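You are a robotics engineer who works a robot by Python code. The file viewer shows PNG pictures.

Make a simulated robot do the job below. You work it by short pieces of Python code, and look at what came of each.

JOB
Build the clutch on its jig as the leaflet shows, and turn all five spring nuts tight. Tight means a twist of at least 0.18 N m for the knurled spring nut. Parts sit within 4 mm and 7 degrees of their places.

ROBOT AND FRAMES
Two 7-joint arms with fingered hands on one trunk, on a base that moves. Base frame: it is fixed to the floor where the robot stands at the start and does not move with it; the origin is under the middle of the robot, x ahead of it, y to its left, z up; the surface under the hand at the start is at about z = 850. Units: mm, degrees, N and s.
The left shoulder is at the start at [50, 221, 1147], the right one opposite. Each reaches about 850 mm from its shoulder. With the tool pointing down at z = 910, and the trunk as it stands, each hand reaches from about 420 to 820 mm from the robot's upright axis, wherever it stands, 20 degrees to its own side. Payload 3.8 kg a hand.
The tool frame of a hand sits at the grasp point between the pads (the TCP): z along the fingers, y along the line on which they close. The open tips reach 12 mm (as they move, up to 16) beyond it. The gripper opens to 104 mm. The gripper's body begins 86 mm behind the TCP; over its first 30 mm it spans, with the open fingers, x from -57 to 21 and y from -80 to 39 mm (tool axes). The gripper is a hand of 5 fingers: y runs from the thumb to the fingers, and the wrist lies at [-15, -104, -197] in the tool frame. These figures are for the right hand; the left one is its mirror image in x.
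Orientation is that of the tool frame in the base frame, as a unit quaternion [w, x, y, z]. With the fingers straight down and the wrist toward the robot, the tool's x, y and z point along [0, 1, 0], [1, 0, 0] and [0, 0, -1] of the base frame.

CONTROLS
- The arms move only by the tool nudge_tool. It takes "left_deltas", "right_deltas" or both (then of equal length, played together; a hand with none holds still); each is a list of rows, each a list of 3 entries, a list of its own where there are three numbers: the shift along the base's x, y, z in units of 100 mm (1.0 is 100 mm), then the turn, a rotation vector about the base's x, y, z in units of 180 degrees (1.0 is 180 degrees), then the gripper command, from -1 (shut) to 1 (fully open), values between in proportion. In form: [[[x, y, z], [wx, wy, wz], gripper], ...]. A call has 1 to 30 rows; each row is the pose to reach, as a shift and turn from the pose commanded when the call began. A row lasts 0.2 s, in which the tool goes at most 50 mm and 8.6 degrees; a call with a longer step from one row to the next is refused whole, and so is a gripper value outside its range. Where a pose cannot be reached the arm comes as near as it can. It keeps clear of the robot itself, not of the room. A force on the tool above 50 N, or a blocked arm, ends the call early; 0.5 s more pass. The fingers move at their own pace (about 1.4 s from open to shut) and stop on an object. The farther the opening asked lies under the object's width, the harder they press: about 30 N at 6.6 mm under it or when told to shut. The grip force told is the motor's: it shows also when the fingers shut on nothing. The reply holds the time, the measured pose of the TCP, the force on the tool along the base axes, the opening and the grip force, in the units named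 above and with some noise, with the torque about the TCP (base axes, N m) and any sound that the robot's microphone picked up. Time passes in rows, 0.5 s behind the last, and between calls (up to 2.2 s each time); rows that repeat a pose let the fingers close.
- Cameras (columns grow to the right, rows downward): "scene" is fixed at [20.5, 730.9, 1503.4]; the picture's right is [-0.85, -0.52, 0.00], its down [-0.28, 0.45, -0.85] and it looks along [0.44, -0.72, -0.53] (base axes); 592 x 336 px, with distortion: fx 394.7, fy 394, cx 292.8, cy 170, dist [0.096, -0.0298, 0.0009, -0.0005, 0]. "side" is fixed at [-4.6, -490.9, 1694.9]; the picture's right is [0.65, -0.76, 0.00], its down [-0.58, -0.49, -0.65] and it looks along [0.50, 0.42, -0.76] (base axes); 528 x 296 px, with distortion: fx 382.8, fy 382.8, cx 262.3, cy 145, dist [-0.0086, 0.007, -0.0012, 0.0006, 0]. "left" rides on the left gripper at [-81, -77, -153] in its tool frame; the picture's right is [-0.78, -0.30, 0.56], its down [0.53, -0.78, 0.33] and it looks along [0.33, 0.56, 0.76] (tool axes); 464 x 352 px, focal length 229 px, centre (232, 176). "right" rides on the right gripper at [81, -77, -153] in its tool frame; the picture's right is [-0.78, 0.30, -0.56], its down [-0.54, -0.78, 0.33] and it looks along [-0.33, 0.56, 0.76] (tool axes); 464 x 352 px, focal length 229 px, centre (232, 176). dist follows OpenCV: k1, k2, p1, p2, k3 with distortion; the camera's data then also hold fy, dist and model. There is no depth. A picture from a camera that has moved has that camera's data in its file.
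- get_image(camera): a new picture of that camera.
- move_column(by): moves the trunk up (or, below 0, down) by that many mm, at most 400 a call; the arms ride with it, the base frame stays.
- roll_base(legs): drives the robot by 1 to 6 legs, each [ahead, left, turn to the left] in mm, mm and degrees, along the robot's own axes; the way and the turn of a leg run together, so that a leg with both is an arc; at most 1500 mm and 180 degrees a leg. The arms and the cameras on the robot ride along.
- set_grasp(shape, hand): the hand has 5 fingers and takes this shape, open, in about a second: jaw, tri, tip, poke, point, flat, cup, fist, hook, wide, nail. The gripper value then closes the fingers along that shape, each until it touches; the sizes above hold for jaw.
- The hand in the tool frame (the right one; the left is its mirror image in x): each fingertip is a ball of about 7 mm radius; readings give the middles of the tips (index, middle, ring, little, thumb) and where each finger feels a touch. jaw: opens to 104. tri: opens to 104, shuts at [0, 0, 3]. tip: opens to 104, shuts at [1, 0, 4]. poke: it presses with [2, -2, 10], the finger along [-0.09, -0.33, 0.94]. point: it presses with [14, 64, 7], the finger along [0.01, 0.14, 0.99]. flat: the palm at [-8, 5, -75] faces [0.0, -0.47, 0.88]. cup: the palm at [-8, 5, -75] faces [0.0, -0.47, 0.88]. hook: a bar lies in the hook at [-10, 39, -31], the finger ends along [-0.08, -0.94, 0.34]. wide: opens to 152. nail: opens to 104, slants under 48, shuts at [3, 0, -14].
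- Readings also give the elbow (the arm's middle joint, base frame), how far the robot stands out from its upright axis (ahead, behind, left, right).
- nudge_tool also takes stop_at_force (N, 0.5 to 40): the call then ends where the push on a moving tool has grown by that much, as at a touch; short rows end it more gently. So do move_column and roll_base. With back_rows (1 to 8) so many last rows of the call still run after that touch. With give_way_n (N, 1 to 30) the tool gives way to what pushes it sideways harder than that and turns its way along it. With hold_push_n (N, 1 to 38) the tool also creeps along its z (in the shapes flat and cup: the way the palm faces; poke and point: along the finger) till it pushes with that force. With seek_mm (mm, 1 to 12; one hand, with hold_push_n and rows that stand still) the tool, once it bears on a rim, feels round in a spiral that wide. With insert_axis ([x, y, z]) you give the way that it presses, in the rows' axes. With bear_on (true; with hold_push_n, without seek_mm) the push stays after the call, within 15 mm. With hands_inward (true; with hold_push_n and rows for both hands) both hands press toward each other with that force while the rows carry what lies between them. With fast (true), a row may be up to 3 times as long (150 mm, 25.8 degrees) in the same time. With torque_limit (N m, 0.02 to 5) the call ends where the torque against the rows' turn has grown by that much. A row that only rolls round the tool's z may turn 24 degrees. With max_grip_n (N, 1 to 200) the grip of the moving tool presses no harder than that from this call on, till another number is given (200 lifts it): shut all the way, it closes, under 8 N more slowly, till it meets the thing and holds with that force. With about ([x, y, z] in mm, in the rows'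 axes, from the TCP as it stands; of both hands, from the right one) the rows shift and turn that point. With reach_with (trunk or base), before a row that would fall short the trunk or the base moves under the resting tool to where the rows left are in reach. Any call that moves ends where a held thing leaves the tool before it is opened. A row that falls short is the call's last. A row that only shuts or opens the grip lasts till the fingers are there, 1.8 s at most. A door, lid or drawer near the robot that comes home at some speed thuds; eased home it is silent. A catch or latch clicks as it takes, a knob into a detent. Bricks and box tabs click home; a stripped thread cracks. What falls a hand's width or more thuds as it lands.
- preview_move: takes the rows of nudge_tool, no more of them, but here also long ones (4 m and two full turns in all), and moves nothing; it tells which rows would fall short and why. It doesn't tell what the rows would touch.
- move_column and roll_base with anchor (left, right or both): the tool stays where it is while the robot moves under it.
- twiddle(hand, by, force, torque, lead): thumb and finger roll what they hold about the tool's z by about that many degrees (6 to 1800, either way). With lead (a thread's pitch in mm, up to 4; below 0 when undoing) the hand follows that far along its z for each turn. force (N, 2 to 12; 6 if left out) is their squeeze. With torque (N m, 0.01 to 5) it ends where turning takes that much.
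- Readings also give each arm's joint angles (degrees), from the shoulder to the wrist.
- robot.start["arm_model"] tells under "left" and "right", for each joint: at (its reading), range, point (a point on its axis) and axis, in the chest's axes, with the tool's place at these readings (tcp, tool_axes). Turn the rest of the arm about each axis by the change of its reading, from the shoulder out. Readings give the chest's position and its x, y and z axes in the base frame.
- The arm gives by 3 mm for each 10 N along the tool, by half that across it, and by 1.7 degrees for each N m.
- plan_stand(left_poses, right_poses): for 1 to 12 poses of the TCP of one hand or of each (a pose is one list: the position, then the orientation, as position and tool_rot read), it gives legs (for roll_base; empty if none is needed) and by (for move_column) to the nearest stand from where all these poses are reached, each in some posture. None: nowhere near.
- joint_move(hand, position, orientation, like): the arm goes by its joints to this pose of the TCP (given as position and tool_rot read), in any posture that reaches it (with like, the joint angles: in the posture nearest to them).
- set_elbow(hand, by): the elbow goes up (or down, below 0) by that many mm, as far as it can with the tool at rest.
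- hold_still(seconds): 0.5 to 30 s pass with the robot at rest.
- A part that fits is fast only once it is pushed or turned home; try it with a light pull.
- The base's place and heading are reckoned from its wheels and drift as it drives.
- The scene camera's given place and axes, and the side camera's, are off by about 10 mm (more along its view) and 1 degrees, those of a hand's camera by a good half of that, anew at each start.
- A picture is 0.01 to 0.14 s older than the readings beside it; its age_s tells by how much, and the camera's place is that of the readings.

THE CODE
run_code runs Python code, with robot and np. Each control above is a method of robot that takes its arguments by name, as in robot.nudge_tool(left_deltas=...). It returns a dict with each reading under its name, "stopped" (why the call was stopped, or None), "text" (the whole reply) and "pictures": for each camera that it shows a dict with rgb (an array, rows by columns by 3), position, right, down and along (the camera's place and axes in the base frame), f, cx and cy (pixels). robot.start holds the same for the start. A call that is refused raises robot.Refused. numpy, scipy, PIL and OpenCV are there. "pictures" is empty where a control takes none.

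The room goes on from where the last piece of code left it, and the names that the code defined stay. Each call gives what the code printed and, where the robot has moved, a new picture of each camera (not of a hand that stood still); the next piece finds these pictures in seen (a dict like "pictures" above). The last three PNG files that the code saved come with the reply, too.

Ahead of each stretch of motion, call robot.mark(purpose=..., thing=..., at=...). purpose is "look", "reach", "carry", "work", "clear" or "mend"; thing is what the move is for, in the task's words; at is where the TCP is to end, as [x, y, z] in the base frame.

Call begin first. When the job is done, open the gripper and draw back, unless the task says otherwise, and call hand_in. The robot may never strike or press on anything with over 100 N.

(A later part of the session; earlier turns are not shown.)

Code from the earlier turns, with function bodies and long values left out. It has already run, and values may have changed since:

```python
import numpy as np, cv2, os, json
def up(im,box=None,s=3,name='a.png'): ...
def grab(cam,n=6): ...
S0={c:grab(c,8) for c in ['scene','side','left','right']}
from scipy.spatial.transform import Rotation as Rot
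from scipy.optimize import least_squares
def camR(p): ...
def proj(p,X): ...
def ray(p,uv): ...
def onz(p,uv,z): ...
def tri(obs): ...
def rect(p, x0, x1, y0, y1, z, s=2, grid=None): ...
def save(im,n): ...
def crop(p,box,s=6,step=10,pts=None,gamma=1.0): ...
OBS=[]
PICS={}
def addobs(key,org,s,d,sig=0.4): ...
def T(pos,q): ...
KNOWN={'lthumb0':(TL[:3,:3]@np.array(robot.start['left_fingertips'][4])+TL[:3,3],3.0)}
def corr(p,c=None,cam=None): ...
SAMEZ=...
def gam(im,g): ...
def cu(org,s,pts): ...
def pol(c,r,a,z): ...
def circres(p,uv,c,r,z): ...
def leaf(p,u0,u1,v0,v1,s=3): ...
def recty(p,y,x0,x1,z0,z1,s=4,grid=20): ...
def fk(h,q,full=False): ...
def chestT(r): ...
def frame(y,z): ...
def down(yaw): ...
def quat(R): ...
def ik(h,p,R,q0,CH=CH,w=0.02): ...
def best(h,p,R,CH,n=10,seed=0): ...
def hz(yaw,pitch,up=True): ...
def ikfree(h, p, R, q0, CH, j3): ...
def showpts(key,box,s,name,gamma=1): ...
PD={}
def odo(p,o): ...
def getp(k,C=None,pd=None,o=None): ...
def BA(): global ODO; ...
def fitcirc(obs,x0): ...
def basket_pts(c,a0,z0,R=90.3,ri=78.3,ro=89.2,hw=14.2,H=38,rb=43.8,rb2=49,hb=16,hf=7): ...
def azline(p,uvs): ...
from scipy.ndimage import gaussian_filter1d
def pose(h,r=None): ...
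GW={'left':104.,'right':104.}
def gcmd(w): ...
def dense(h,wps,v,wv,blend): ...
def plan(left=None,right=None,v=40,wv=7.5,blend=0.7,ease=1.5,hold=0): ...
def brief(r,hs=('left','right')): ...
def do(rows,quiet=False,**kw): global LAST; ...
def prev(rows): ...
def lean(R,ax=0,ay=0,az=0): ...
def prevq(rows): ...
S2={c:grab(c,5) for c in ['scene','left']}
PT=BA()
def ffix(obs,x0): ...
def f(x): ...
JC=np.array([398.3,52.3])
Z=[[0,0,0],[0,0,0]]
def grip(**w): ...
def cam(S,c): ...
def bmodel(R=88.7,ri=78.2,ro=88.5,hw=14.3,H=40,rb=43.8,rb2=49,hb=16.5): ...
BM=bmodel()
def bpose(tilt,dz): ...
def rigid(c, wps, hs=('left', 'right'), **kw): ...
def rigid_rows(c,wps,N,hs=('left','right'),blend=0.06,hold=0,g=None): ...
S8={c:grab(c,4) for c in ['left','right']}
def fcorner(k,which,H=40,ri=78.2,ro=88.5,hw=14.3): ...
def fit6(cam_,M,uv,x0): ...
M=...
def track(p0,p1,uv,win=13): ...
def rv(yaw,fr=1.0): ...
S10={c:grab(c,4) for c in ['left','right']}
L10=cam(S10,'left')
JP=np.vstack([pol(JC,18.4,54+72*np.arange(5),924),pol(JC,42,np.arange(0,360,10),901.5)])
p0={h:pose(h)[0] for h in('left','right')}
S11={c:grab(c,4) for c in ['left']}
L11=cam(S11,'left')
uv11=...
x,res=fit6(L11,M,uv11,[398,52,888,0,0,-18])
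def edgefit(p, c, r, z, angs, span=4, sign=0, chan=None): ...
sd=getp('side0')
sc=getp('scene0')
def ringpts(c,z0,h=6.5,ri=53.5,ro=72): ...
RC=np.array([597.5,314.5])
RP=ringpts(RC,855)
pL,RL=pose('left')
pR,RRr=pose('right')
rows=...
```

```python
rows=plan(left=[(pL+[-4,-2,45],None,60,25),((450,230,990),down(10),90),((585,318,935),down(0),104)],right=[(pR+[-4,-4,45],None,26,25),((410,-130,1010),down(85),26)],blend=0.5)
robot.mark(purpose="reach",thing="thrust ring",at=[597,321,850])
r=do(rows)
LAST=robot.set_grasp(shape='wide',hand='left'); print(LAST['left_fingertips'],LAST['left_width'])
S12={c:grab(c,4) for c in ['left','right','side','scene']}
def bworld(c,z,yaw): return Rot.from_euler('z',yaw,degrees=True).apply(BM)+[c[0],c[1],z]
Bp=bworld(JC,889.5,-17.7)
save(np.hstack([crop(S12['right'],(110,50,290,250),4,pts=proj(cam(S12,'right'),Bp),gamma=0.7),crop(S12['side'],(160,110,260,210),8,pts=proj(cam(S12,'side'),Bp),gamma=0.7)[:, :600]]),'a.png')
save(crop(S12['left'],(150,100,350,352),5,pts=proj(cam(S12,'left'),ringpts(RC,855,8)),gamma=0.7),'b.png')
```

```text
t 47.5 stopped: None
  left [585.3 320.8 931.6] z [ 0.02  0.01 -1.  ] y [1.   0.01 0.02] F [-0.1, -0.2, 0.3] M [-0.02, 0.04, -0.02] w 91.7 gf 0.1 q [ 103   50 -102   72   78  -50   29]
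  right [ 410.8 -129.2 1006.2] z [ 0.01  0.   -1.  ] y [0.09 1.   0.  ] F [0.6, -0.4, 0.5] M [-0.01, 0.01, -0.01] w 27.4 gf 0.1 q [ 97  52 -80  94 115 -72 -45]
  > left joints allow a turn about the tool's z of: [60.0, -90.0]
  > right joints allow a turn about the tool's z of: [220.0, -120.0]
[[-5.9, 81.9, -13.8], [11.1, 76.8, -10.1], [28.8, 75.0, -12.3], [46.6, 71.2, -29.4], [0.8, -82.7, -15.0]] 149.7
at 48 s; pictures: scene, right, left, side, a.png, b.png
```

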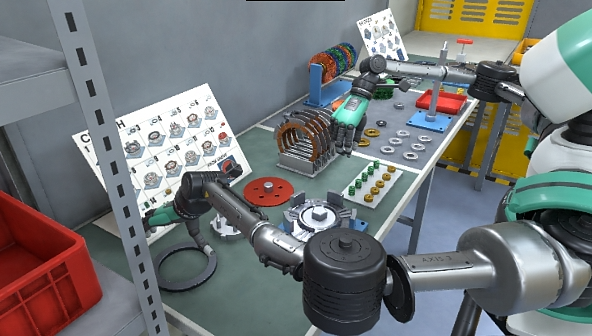

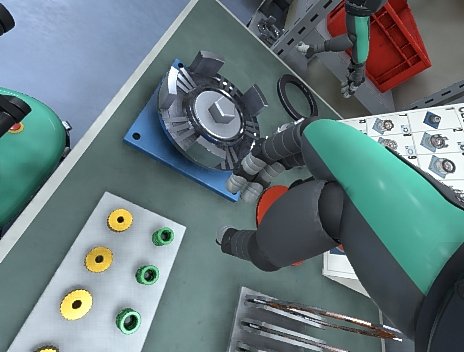

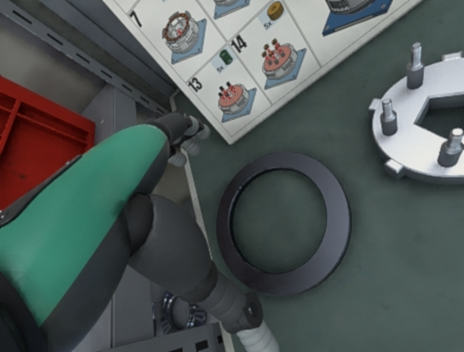

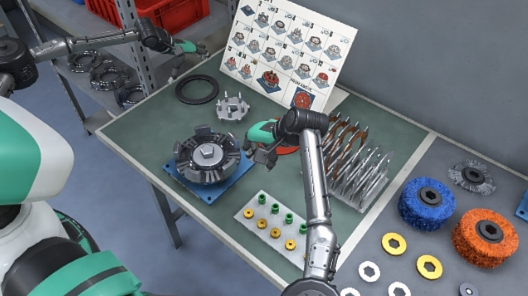

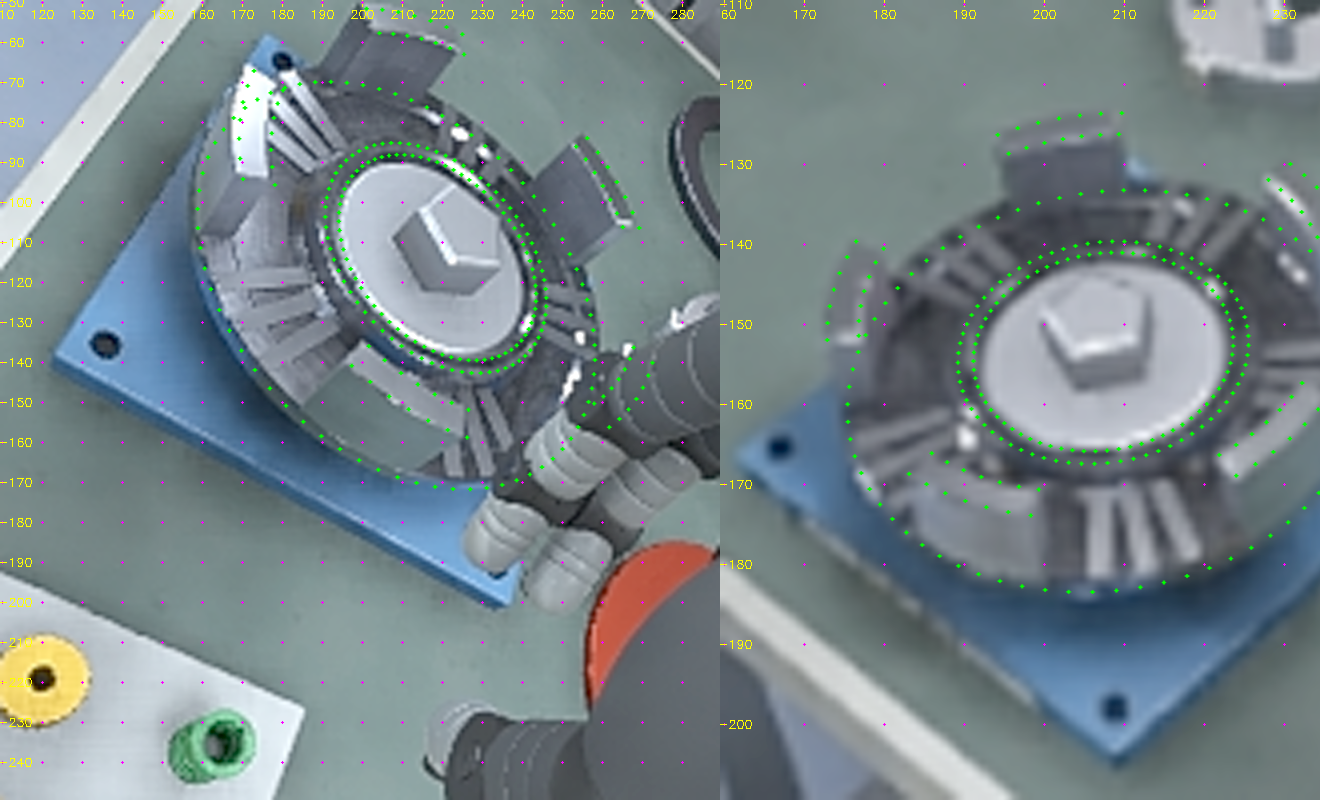

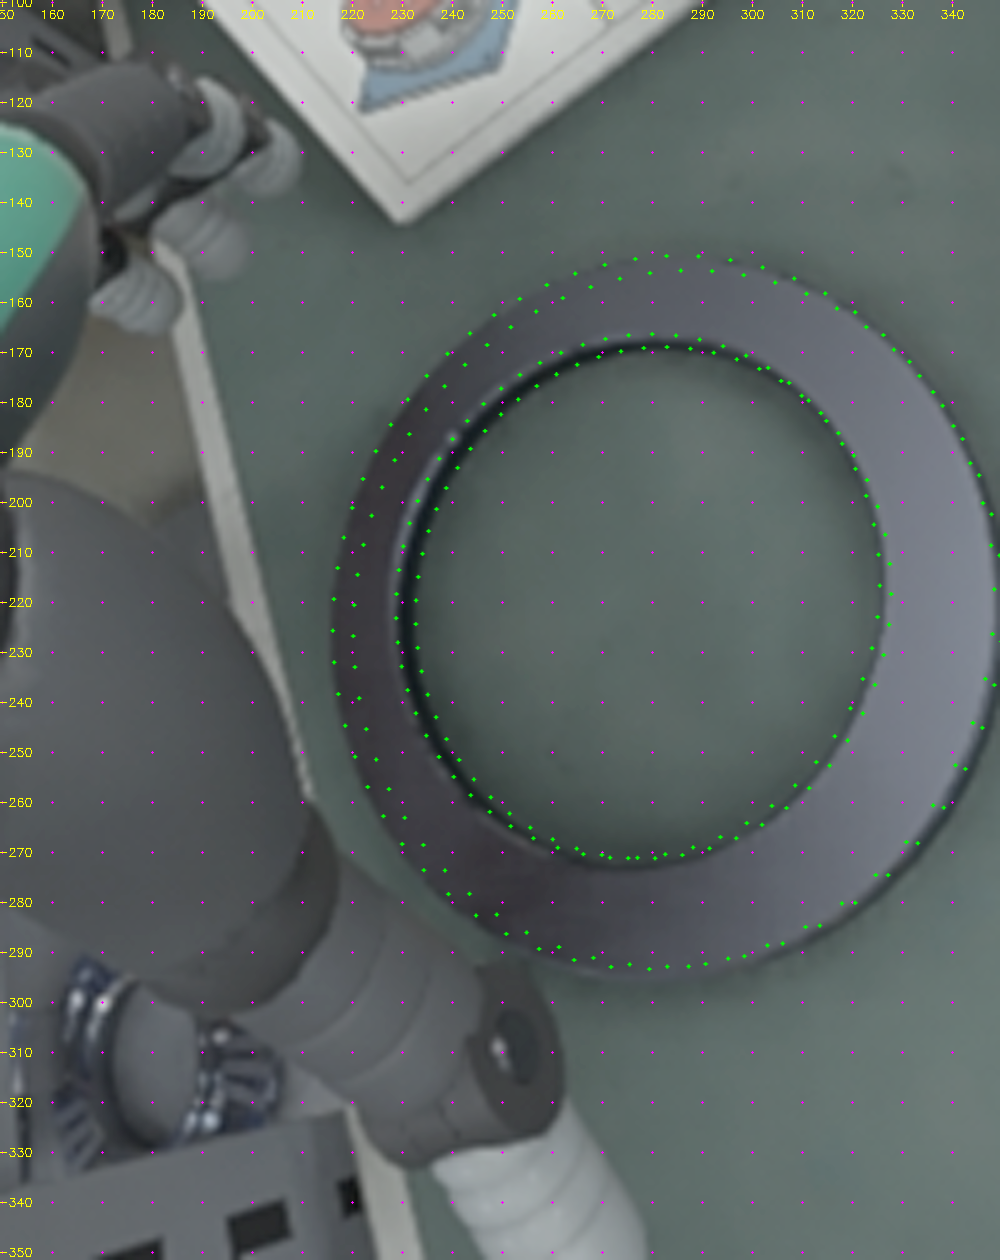

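```python
L12=cam(S12,'left')
o=(150,100)
outer=cu(o,5,[(336,620),(385,430),(520,305),(690,262),(860,330),(420,850),(520,945),(650,977)])
inner=cu(o,5,[(885,600),(850,740),(760,835),(630,869),(520,835)])
innerb=cu(o,5,[(419,600),(455,470),(550,380),(660,353)])
def f(x): return np.r_[circres(L12,outer,x[:2],x[2],863),circres(L12,inner,x[:2],x[3],863),circres(L12,innerb,x[:2],x[3],855)]
s=least_squares(f,[597,314,72,53.5]); print(s.x,np.round(s.fun,1)); RC=s.x[:2]
tips=np.array(LAST['left_fingertips'])
for ay in (-8,8):
    R=lean(down(0),-1.2,ay); print(ay,(tips@R.T).round(1).tolist())
```

```text
[596.19 314.44  71.4   54.04] [ 0.   2.3  0.1  0.  -1.2 -2.3  0.4  0.7 -0.2  0.8  1.   0.2 -0.8 -0.9  0.7  0.1 -1. ]
-8 [[81.6, -3.8, 16.2], [76.6, 12.5, 10.1], [74.8, 30.3, 9.7], [70.6, 50.3, 24.1], [-83.0, 2.8, 13.0]]
8 [[81.6, -7.9, 14.6], [76.6, 9.5, 13.1], [74.7, 26.7, 17.8], [70.5, 42.0, 37.1], [-83.0, -1.2, 13.2]]
at 48 s; pictures: none, as the robot has not moved
```

```python
WMAX={'left':152.,'right':104.}
def gcmd(w,h=None): return float(np.clip(2*w/(WMAX[h] if h else 104.)-1,-1,1))
def plan(left=None,right=None,v=40,wv=7.5,blend=0.7,ease=1.5,hold=0):
    d={h:dense(h,w,v,wv,blend) for h,w in(('left',left),('right',right)) if w}
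    L=max(x[0][-1] for x in d.values()); e=min(ease,L); N=int(np.ceil(L+e)); t=np.linspace(0,N,N*20+1)
    vel=np.clip(np.minimum(t,N-t)/max(e,1e-3),0,1); u=np.cumsum(vel); u=(u-u[0])/(u[-1]-u[0]); u=u[20::20]
    out={}
    for h,(s,D,G) in d.items():
        rows=[]
        for ui in list(u)+[1.0]*hold:
            x=np.array([np.interp(ui*s[-1],s,D[:,k]) for k in range(6)])
            rows.append([(x[:3]/100).tolist(),(x[3:]/np.pi).tolist(),gcmd(np.interp(ui*s[-1],s,G),h)])
        out[h+'_deltas']=rows
    return out
def grip(**w): return {h+'_deltas':[Z+[gcmd(v,h)]] for h,v in w.items()}
def do(rows,quiet=False,**kw):
    global LAST
    assert all(len(v)<=30 for v in rows.values()),[len(v) for v in rows.values()]
    r=robot.nudge_tool(**rows,**kw); LAST=r
    for k,v in rows.items(): h=k.split('_')[0]; GW[h]=(v[-1][2]+1)*WMAX[h]/2
    if not quiet: brief(r,[k.split('_')[0] for k in rows])
    return r
def tipsw(h,r=None):
    r=r or LAST; p,R=pose(h,r); return np.array(r[h+'_fingertips'])@R.T+p
def rel(h,ds,g=None,rot=(0,0,0)):
    return {h+'_deltas':[[(np.array(d,float)/100).tolist(),(np.array(rot,float)/180).tolist(),gcmd(GW[h] if g is None else g,h)] for d in ds]}
GW['left']=152
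Rr=lean(down(0),-1.2,8); gp=np.array([RC[0]+2,RC[1]+13,849])
robot.mark(purpose="reach",thing="thrust ring",at=[float(x) for x in gp])
r=do(plan(left=[(gp+[0,0,17],Rr,152)],v=25,hold=1))
t=tipsw('left'); print(t,np.hypot(*(t[:,:2]-RC).T))
S13={c:grab(c,3) for c in ['left']}
save(crop(S13['left'],(150,70,400,352),4,pts=proj(cam(S13,'left'),np.vstack([ringpts(RC,855,8,54,71.4),t])),gamma=0.7),'b.png')
```

```text
t 49.9 stopped: None
  left [599.1 326.5 866.1] z [ 0.02  0.14 -0.99] y [ 1.   -0.01  0.02] F [0.2, -0.4, -0.5] M [-0.01, 0.01, 0.0] w 151.7 gf 0.0 q [  97   44 -104   66   68  -45   32]
  > left joints allow a turn about the tool's z of: [50.0, -80.0]
[[682.17 317.69 881.58]
 [682.14 334.86 883.02]
 [682.33 351.11 888.06]
 [676.26 365.69 911.33]
 [515.09 324.02 880.21]] [86.04 88.34 93.62 95.07 81.66]
at 50 s; pictures: scene, left, side, b.png
```

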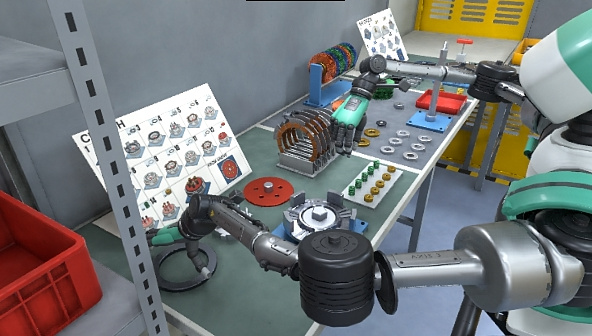

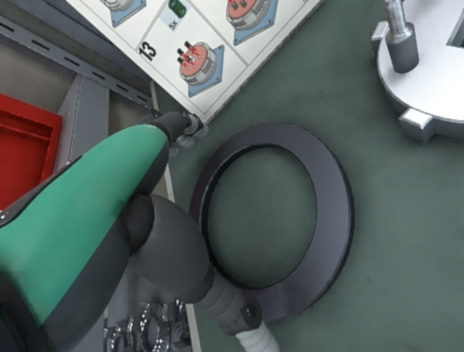

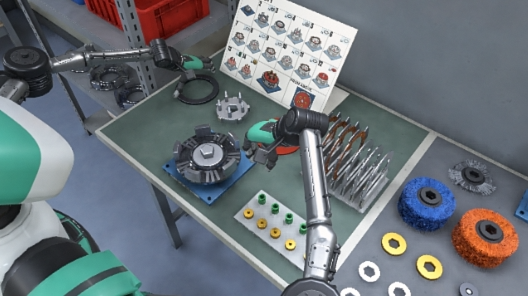

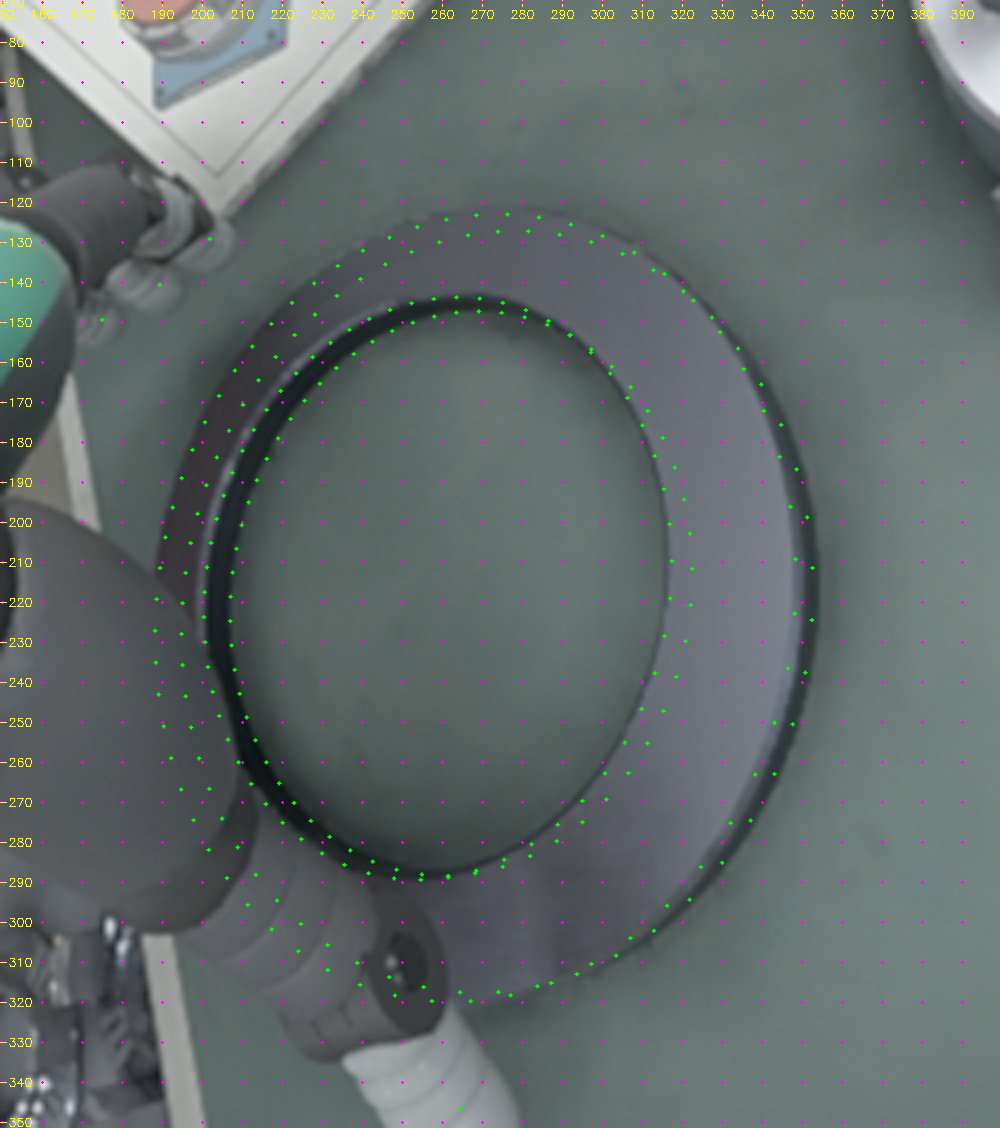

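```python
r=do(rel('left',[(-1.5,0.5,-z) for z in (4,8,12,15,17,19,21,23)]),stop_at_force=3)
print(tipsw('left'))
r=do({'left_deltas':[[[0,0,0.012],[0,0,0],gcmd(144,'left')],[[0,0,0.02],[0,0,0],gcmd(132,'left')],[[0,0,0.02],[0,0,0],gcmd(132,'left')],[[0,0,0.02],[0,0,0],gcmd(132,'left')]]})
t=tipsw('left'); print(t,np.hypot(*(t[:,:2]-RC).T))
```

```text
t 51.8 stopped: None
  left [596.7 327.5 845.4] z [ 0.02  0.14 -0.99] y [ 1.   -0.01  0.02] F [-0.5, 0.1, 2.1] M [0.02, 0.17, 0.01] w 151.7 gf 0.0 q [  96   43 -106   65   68  -42   34]
  > left_touch: [-, -, -, -, [-1.0, -69.8, -15.3]]
  > left joints allow a turn about the tool's z of: [50.0, -80.0]
[[679.77 318.69 860.88]
 [679.74 335.86 862.32]
 [679.93 352.11 867.36]
 [673.86 366.69 890.63]
 [512.69 325.02 859.51]]
t 52.7 stopped: None
  left [596.7 328.1 846.9] z [ 0.02  0.14 -0.99] y [ 1.   -0.01  0.02] F [-0.2, 0.1, 3.6] M [0.01, 0.16, 0.02] w 148.7 gf 5.1 q [  96   43 -106   65   68  -43   34]
  > left_mean force: [-0.14, 0.01, 2.35]
  > left_touch: [[-7.1, 77.1, -12.3], -, -, -, [0.2, -70.0, -16.4]]
  > right_mean force: [-0.13, -0.04, 0.17]
  > left joints allow a turn about the tool's z of: [50.0, -80.0]
[[678.71 319.61 860.98]
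 [677.69 336.94 861.99]
 [673.45 353.67 863.77]
 [669.81 366.23 886.48]
 [514.07 327.28 858.76]] [82.69 84.55 86.65 90.01 83.12]
at 53 s; pictures: scene, left, side
```

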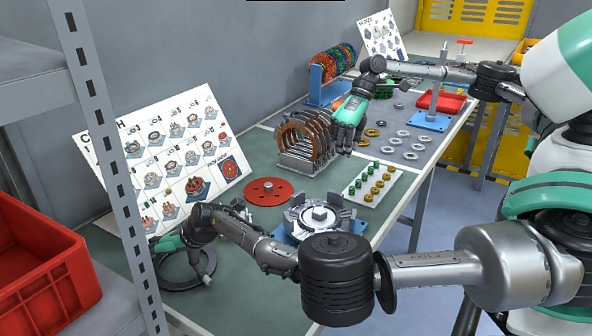

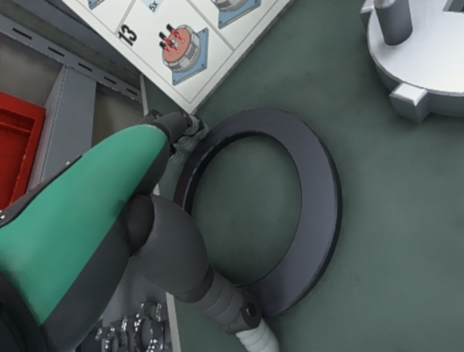

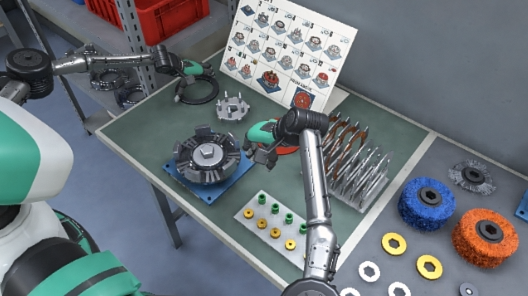

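```python
S14={c:grab(c,6) for c in ['left','right','side','scene']}
p,R=pose('left'); t=tipsw('left'); tc=np.array([[-7.1,77.1,-12.3],[0.2,-70,-16.4]])@R.T+p
pts=np.vstack([t,tc])
save(np.hstack([crop(S14['right'],(265,40,365,130),7,pts=proj(cam(S14,'right'),pts),gamma=0.7),crop(S14['scene'],(145,220,230,310),7,pts=proj(cam(S14,'scene'),pts),gamma=0.7)]),'a.png')
save(np.hstack([crop(S12['right'],(285,0,385,110),6,pts=proj(cam(S12,'right'),tipsw('left',dict(left_position=[585.3,320.8,931.6],left_tool_rot=quat(frame([1,0.01,0.02],[0.02,0.01,-1])),left_fingertips=tips))),gamma=0.7),crop(S14['side'],(140,30,250,140),6,pts=proj(cam(S14,'side'),pts),gamma=0.7)]),'b.png')
save(crop(S14['left'],(150,70,400,352),4,pts=proj(cam(S14,'left'),np.vstack([ringpts(RC,855,8,54,72),pts])),gamma=0.7),'c.png')
print(LAST['left_fingertips'])
```

```text
[[-6.2, 82.3, -13.6], [11.1, 81.2, -12.2], [27.9, 76.9, -11.7], [43.5, 73.6, -32.5], [0.6, -82.4, -13.4]]
at 53 s; pictures: a.png, b.png, c.png
```

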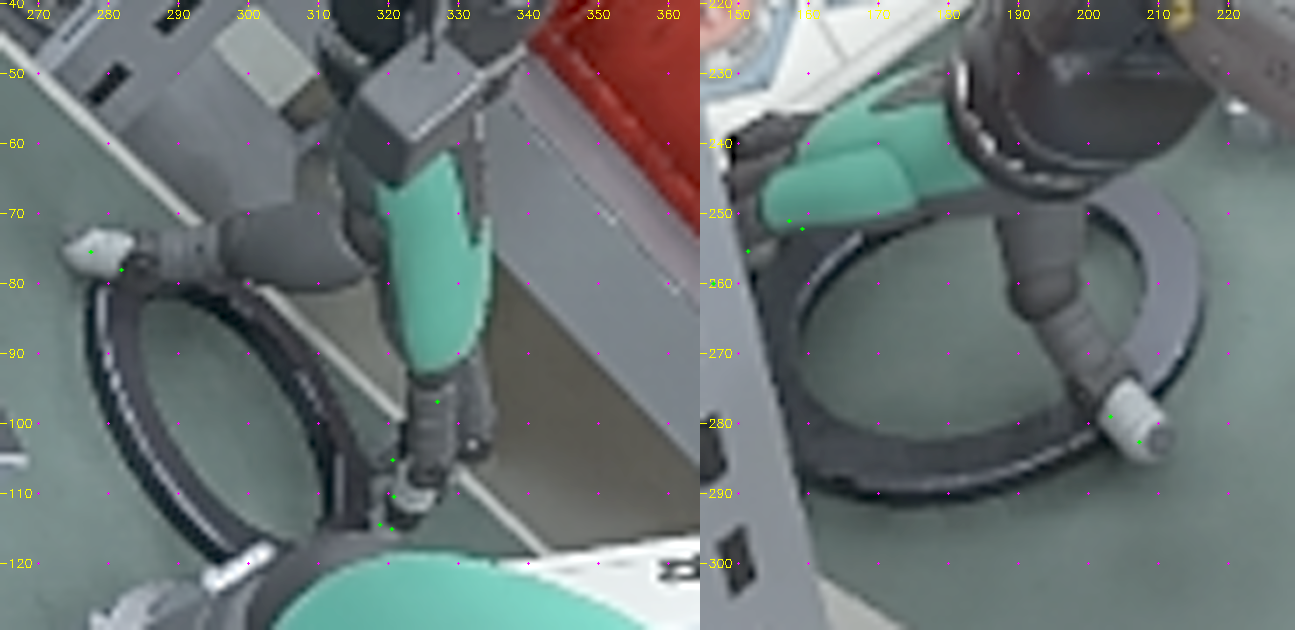

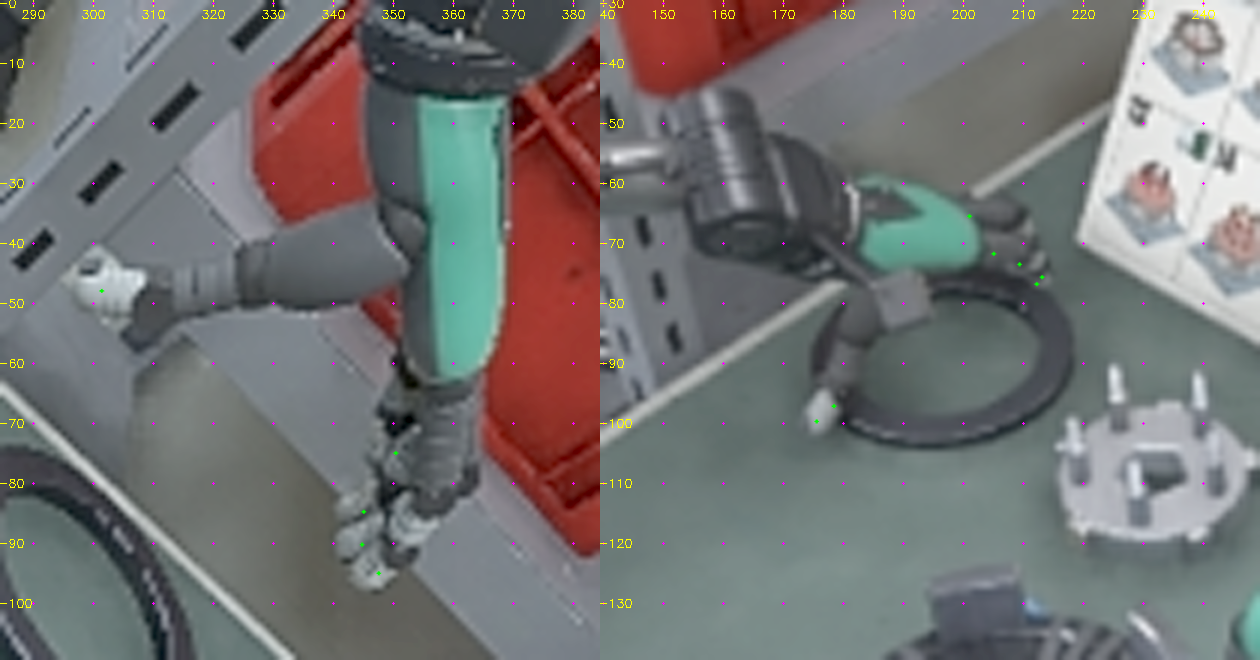

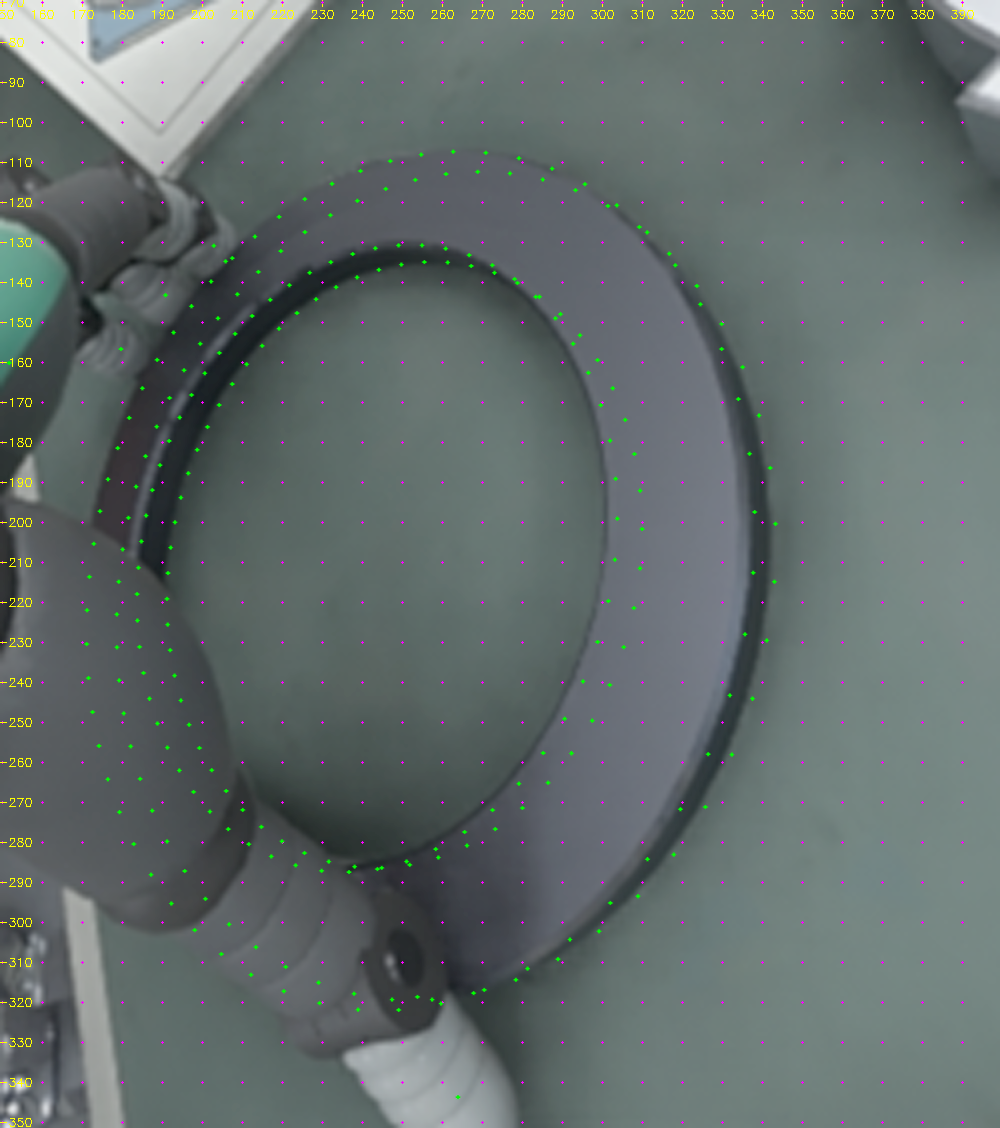

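```python
RC=np.array([597.0,315.0])
gp=np.array([RC[0]-63,RC[1],865.5])
robot.mark(purpose="mend",thing="thrust ring",at=[float(x) for x in gp])
p,R=pose('left')
r=do(plan(left=[(p+[0,0,25],None,152,15),(gp+[10,0,50],down(0),152)],v=30))
LAST=robot.set_grasp(shape='tri',hand='left'); WMAX['left']=104.; GW['left']=104
r=do(plan(left=[(gp+[0,0,30],down(0),40,6),(gp+[0,0,10],None,38,8)],hold=1))
t=tipsw('left'); print(t)
S15={c:grab(c,3) for c in ['left']}
save(crop(S15['left'],(150,20,400,302),4,pts=proj(cam(S15,'left'),np.vstack([ringpts(RC,855,8,54,72),t])),gamma=0.7),'b.png')
```

```text
t 54.4 stopped: None
  left [545.7 313.7 913.7] z [ 0. -0. -1.] y [ 1. -0.  0.] F [-0.6, -0.1, 0.1] M [-0.03, 0.02, -0.02] w 151.7 gf 0.0 q [ 104   57 -104   84   73  -49   36]
  > left joints allow a turn about the tool's z of: [80.0, -110.0]
t 57.3 stopped: None
  left [533.9 316.9 875.3] z [-0. -0. -1.] y [ 1.  0. -0.] F [0.0, 0.5, 0.4] M [0.01, 0.0, 0.02] w 39.1 gf 0.0 q [ 100   58 -104   86   69  -46   39]
  > left joints allow a turn about the tool's z of: [80.0, -110.0]
[[559.82 308.51 871.13]
 [559.95 325.61 871.03]
 [527.05 341.87 931.12]
 [525.72 353.67 936.92]
 [507.09 317.09 872.78]]
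at 57 s; pictures: scene, left, side, b.png
```

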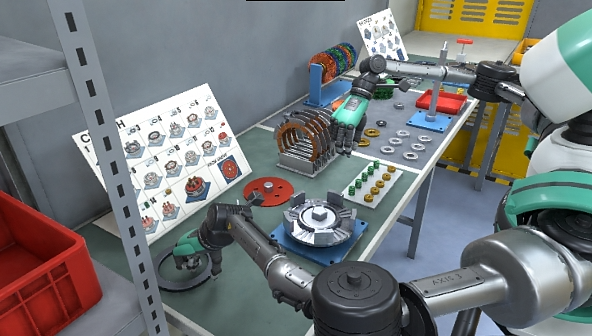

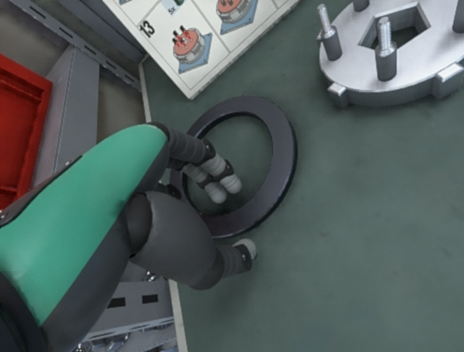

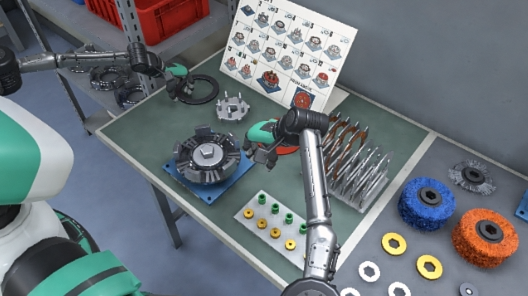

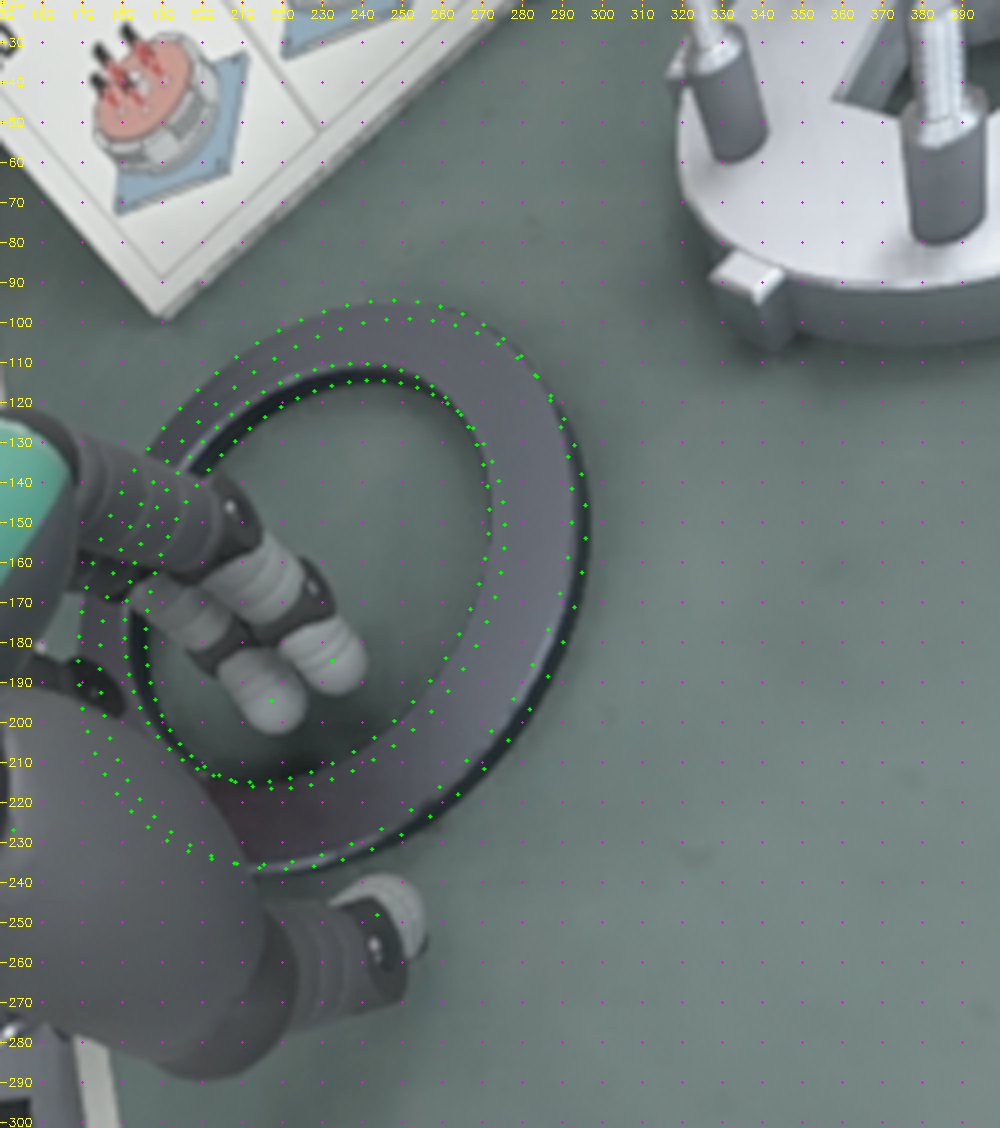

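```python
robot.mark(purpose="reach",thing="thrust ring",at=[float(x) for x in gp])
r=do(rel('left',[(0,-1.8,-z) for z in (3,6,8,10,12,14,16)]),stop_at_force=2)
print(tipsw('left'))
r=do(grip(left=0)); print(tipsw('left'),r['left_fingertips'])
GB=pose('left')
robot.mark(purpose="carry",thing="thrust ring",at=[338,72,915])
r=do(rel('left',[(0,0,z) for z in (2,5,8,10,10,10,10)])); print(r['left_fingertips'])
S16={c:grab(c,3) for c in ['left']}
save(crop(S16['left'],(150,20,400,302),4,pts=proj(cam(S16,'left'),ringpts(RC,855+pose('left')[0][2]-GB[0][2],8,54,72)),gamma=0.7),'b.png')
```

```text
t 59.5 stopped: stopped in row 7 (left hand): the force on the tool changed by as much as was asked; the commanded pose now lies on the row's line, as far along as the tool got
  left [533.6 312.7 861.9] z [-0. -0. -1.] y [ 1.  0. -0.] F [0.4, 0.3, 1.3] M [-0.03, -0.02, 0.01] w 39.7 gf 0.0 q [  98   57 -104   85   68  -45   41]
  > left_touch: [-, [13.2, 24.1, 12.2], -, -, -]
  > left joints allow a turn about the tool's z of: [80.0, -110.0]
  > stopped in row 7 (left hand): the force on the tool changed by as much as was asked; the commanded pose now lies on the row's line, as far along as the tool got
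[[559.93 304.21 858.63]
 [559.65 321.41 857.63]
 [526.75 337.67 917.72]
 [525.42 349.37 923.32]
 [506.79 312.89 859.38]]
t 60.2 stopped: None
  left [533.7 312.5 862.1] z [ 0.  0. -1.] y [1. 0. 0.] F [0.2, -0.4, 1.1] M [0.05, -0.07, 0.01] w 28.6 gf 0.0 q [  98   57 -104   85   68  -45   41]
  > left_mean force: [0.36, 0.38, 1.51]
  > left_touch: [-, [13.2, 18.5, 12.0], -, -, -]
  > right_mean force: [0.09, 0.11, -0.18]
  > left joints allow a turn about the tool's z of: [80.0, -110.0]
[[553.84 303.79 858.4 ]
 [553.36 322.08 857.8 ]
 [526.69 337.47 917.9 ]
 [525.34 349.16 923.5 ]
 [512.1  313.01 858.6 ]] [[-8.8, 20.1, 3.7], [9.5, 19.7, 4.3], [25.0, -6.9, -55.8], [36.7, -8.2, -61.4], [0.6, -21.6, 3.5]]
t 62.2 stopped: None
  left [532.9 315.  871.3] z [-0. -0. -1.] y [ 1.  0. -0.] F [-0.8, 0.5, 0.1] M [-0.02, 0.01, 0.0] w 8.7 gf 0.1 q [  99   58 -104   86   68  -46   40]
  > left_mean force: [-0.2, -0.46, 0.08]
  > right_mean force: [0.17, 0.05, 0.19]
  > left joints allow a turn about the tool's z of: [80.0, -110.0]
[[-7.6, 12.0, 1.9], [9.1, 8.9, 1.5], [24.9, -7.2, -58.6], [35.8, -8.0, -64.4], [-0.8, 5.1, -1.2]]
at 62 s; pictures: scene, left, side, b.png
```

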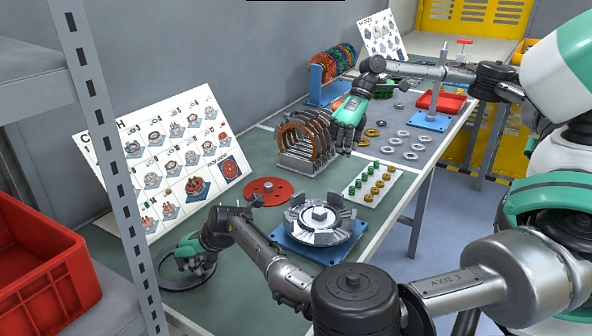

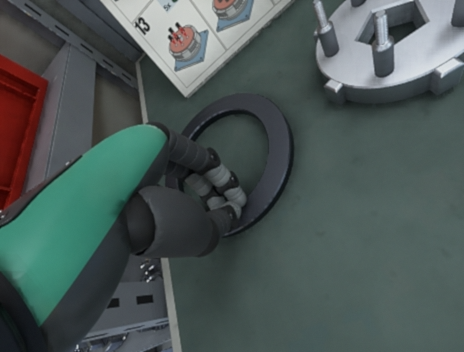

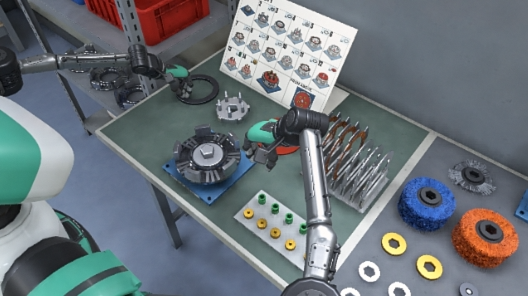

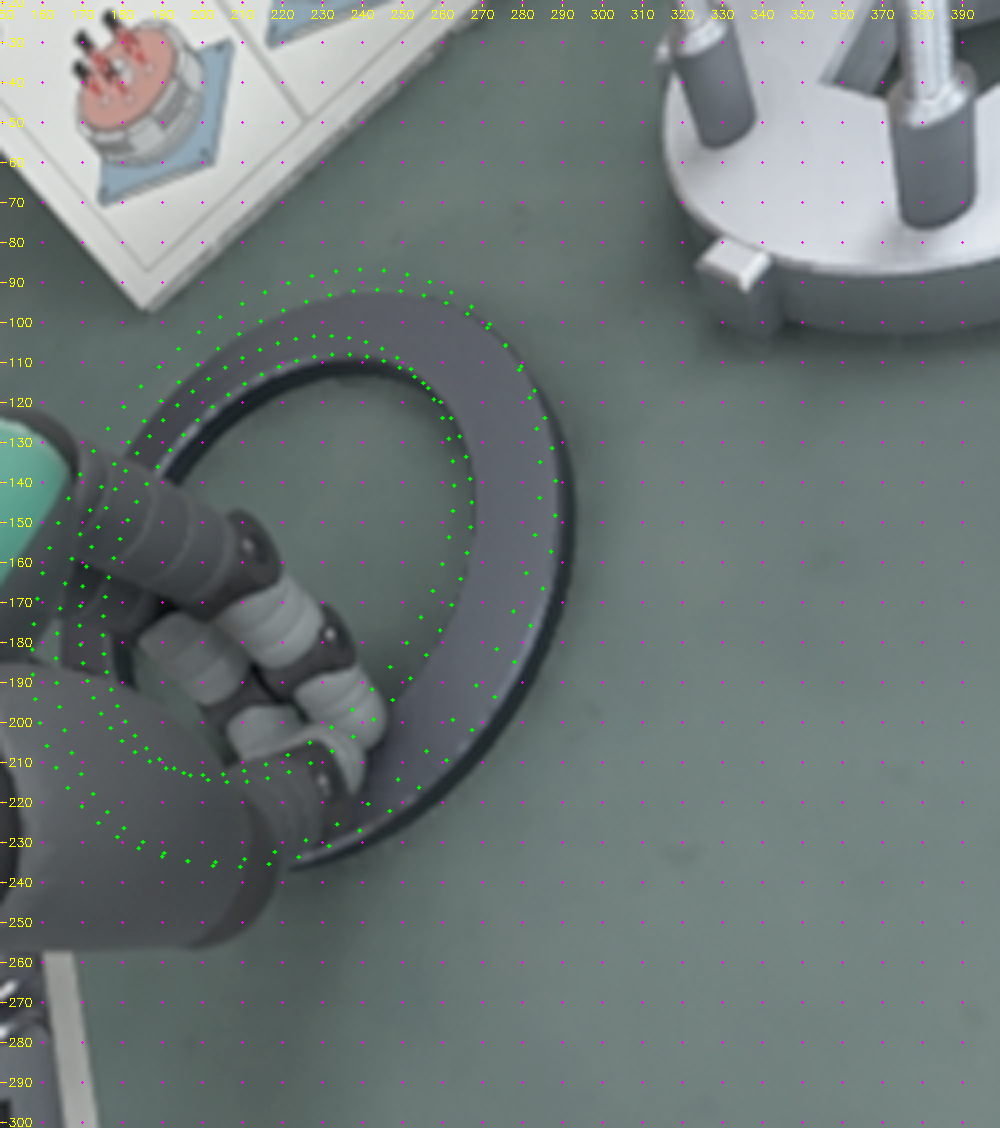

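```python
def autoobs(key,org,s,pts,sig=0.4,tol=5):
    p=getp(key); names=list(PT); P=proj(p,np.array([PT[n] for n in names])); out=[]
    for uv in cu(org,s,pts):
        d=np.linalg.norm(P-uv,axis=1); i=np.nanargmin(d)
        if d[i]<tol: OBS.append((key,names[i],uv,sig)); out.append((names[i],round(d[i],1)))
        else: out.append(('?',names[i],round(d[i],1)))
    print(key,out)
for k,S,c in(('left10',S10,'left'),('left11',S11,'left'),('left12',S12,'left'),('left15',S15,'left'),('left16',S16,'left'),('right12',S12,'right')): PICS[k]=dict(S[c],cam=c)
autoobs('left10',(190,10),4,[(553,655),(668,621),(735,701),(650,785),(543,749),(175,221),(312,1072)],0.6)
autoobs('left11',(190,10),4,[(478,545),(602,497),(676,578),(577,690),(454,657),(146,196),(216,1052),(893,47)],0.6)
autoobs('left12',(150,100),5,[(402,224)],0.5,8); autoobs('left15',(150,20),4,[(162,320)],0.5,8); autoobs('left16',(150,20),4,[(146,311)],0.5,8)
autoobs('right12',(110,50),4,[(283,61),(105,344),(42,679),(305,711)])
KNOWN['mFR']=(np.array([900,-360,850.5]),np.array([1e3,1e3,0.7])); KNOWN['lBL']=(np.array([720,330,851.5]),np.array([1e3,1e3,0.7]))
KNOWN.pop('lthumb0')
PT=BA()
for n in ['jFL','jFR','jNL','jNR','h1','knob','n1','s1','tFL','mFR','lBL','rNL','rFL','lthumb0','p54']: print(n,PT[n])
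print({k:np.round(v,2).tolist() for k,v in PD.items()})
print(np.mean([PT[k] for k in('jFL','jFR','jNR','jNL')],0),np.mean([PT[k] for k in SAMEZ[-1]],0))
save(crop(S15['left'],(190,150,290,280),8,pts=proj(cam(S15,'left'),t)),'a.png')
```

```text
left10 [('p54', np.float64(1.1)), ('p342', np.float64(2.3)), ('p270', np.float64(2.9)), ('p198', np.float64(1.7)), ('p126', np.float64(1.5)), ('lBL', np.float64(1.8)), ('jNL', np.float64(0.9))]
left11 [('p54', np.float64(2.8)), ('p342', np.float64(2.8)), ('p270', np.float64(3.4)), ('p198', np.float64(3.2)), ('p126', np.float64(3.1)), ('lBL', np.float64(2.6)), ('jNL', np.float64(1.8)), ('h1', np.float64(2.7))]
left12 [('lBL', np.float64(1.5))]
left15 [('lBL', np.float64(2.0))]
left16 [('lBL', np.float64(1.6))]
right12 [('jNL', np.float64(1.4)), ('jNR', np.float64(1.9)), ('n1', np.float64(2.0)), ('tFL', np.float64(1.8))]
cost 71.8 538 {'scene': array([-10.92,  -9.59,  -2.18,  -0.58,   1.15,   0.67]), 'side': array([-1.84,  0.13, -8.07, -0.27,  0.04, -0.17]), 'left': array([ 0.45,  3.2 , 11.15,  0.79, -0.11, -0.19]), 'right': array([-1.69,  5.69,  6.21,  0.72,  0.46,  0.48])} [ 0.97 -1.17  0.03]
  bad right3 p198 [ 1.04 -0.17]
  bad left10 p198 [0.44 1.05]
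  bad left11 p198 [ 0.03 -1.24]
  bad left11 p126 [ 0.29 -1.44]
jFL [481.72 135.11 860.77]
jFR [481.86 -30.95 860.8 ]
jNL [316.04 134.96 860.86]
jNR [315.91 -30.84 860.82]
h1 [611.16   9.7  854.14]
knob [613.59 -28.44 874.4 ]
n1 [ 347.9  -140.05  867.2 ]
s1 [ 399.77 -140.    879.24]
tFL [ 428.57 -113.93  854.53]
mFR [ 916.35 -364.61  851.04]
lBL [720.98 331.19 851.15]
rNL [ 540.08 -158.75  854.09]
rFL [ 678.09 -158.59  854.51]
lthumb0 [ 547.93   76.27 1104.87]
p54 [409.18  66.17 922.24]
{'left0': [0.06, -0.15, 0.05, -0.02, 0.0, 0.05], 'right0': [0.05, -0.04, -0.25, 0.03, 0.02, 0.04], 'left1': [0.06, -0.01, -0.22, -0.02, -0.05, -0.03], 'right1': [-0.12, -0.04, 0.25, -0.04, -0.01, -0.01], 'left2': [0.09, 0.11, 0.1, 0.05, -0.04, -0.04], 'right3': [-0.23, -0.0, -0.08, 0.0, 0.08, -0.03], 'left10': [0.07, 0.66, 0.04, 0.06, 0.0, -0.02], 'left11': [-0.28, -0.22, 0.11, 0.01, 0.09, 0.03], 'left12': [0.0, -0.12, -0.02, -0.03, -0.0, -0.0], 'left15': [-0.05, -0.14, -0.05, -0.03, 0.01, -0.0], 'left16': [0.04, 0.04, 0.02, 0.01, -0.01, -0.0], 'right12': [0.29, 0.14, 0.11, 0.03, -0.07, 0.02]}
[398.88  52.07 860.81] [398.52  51.35 922.14]
at 62 s; pictures: a.png
```

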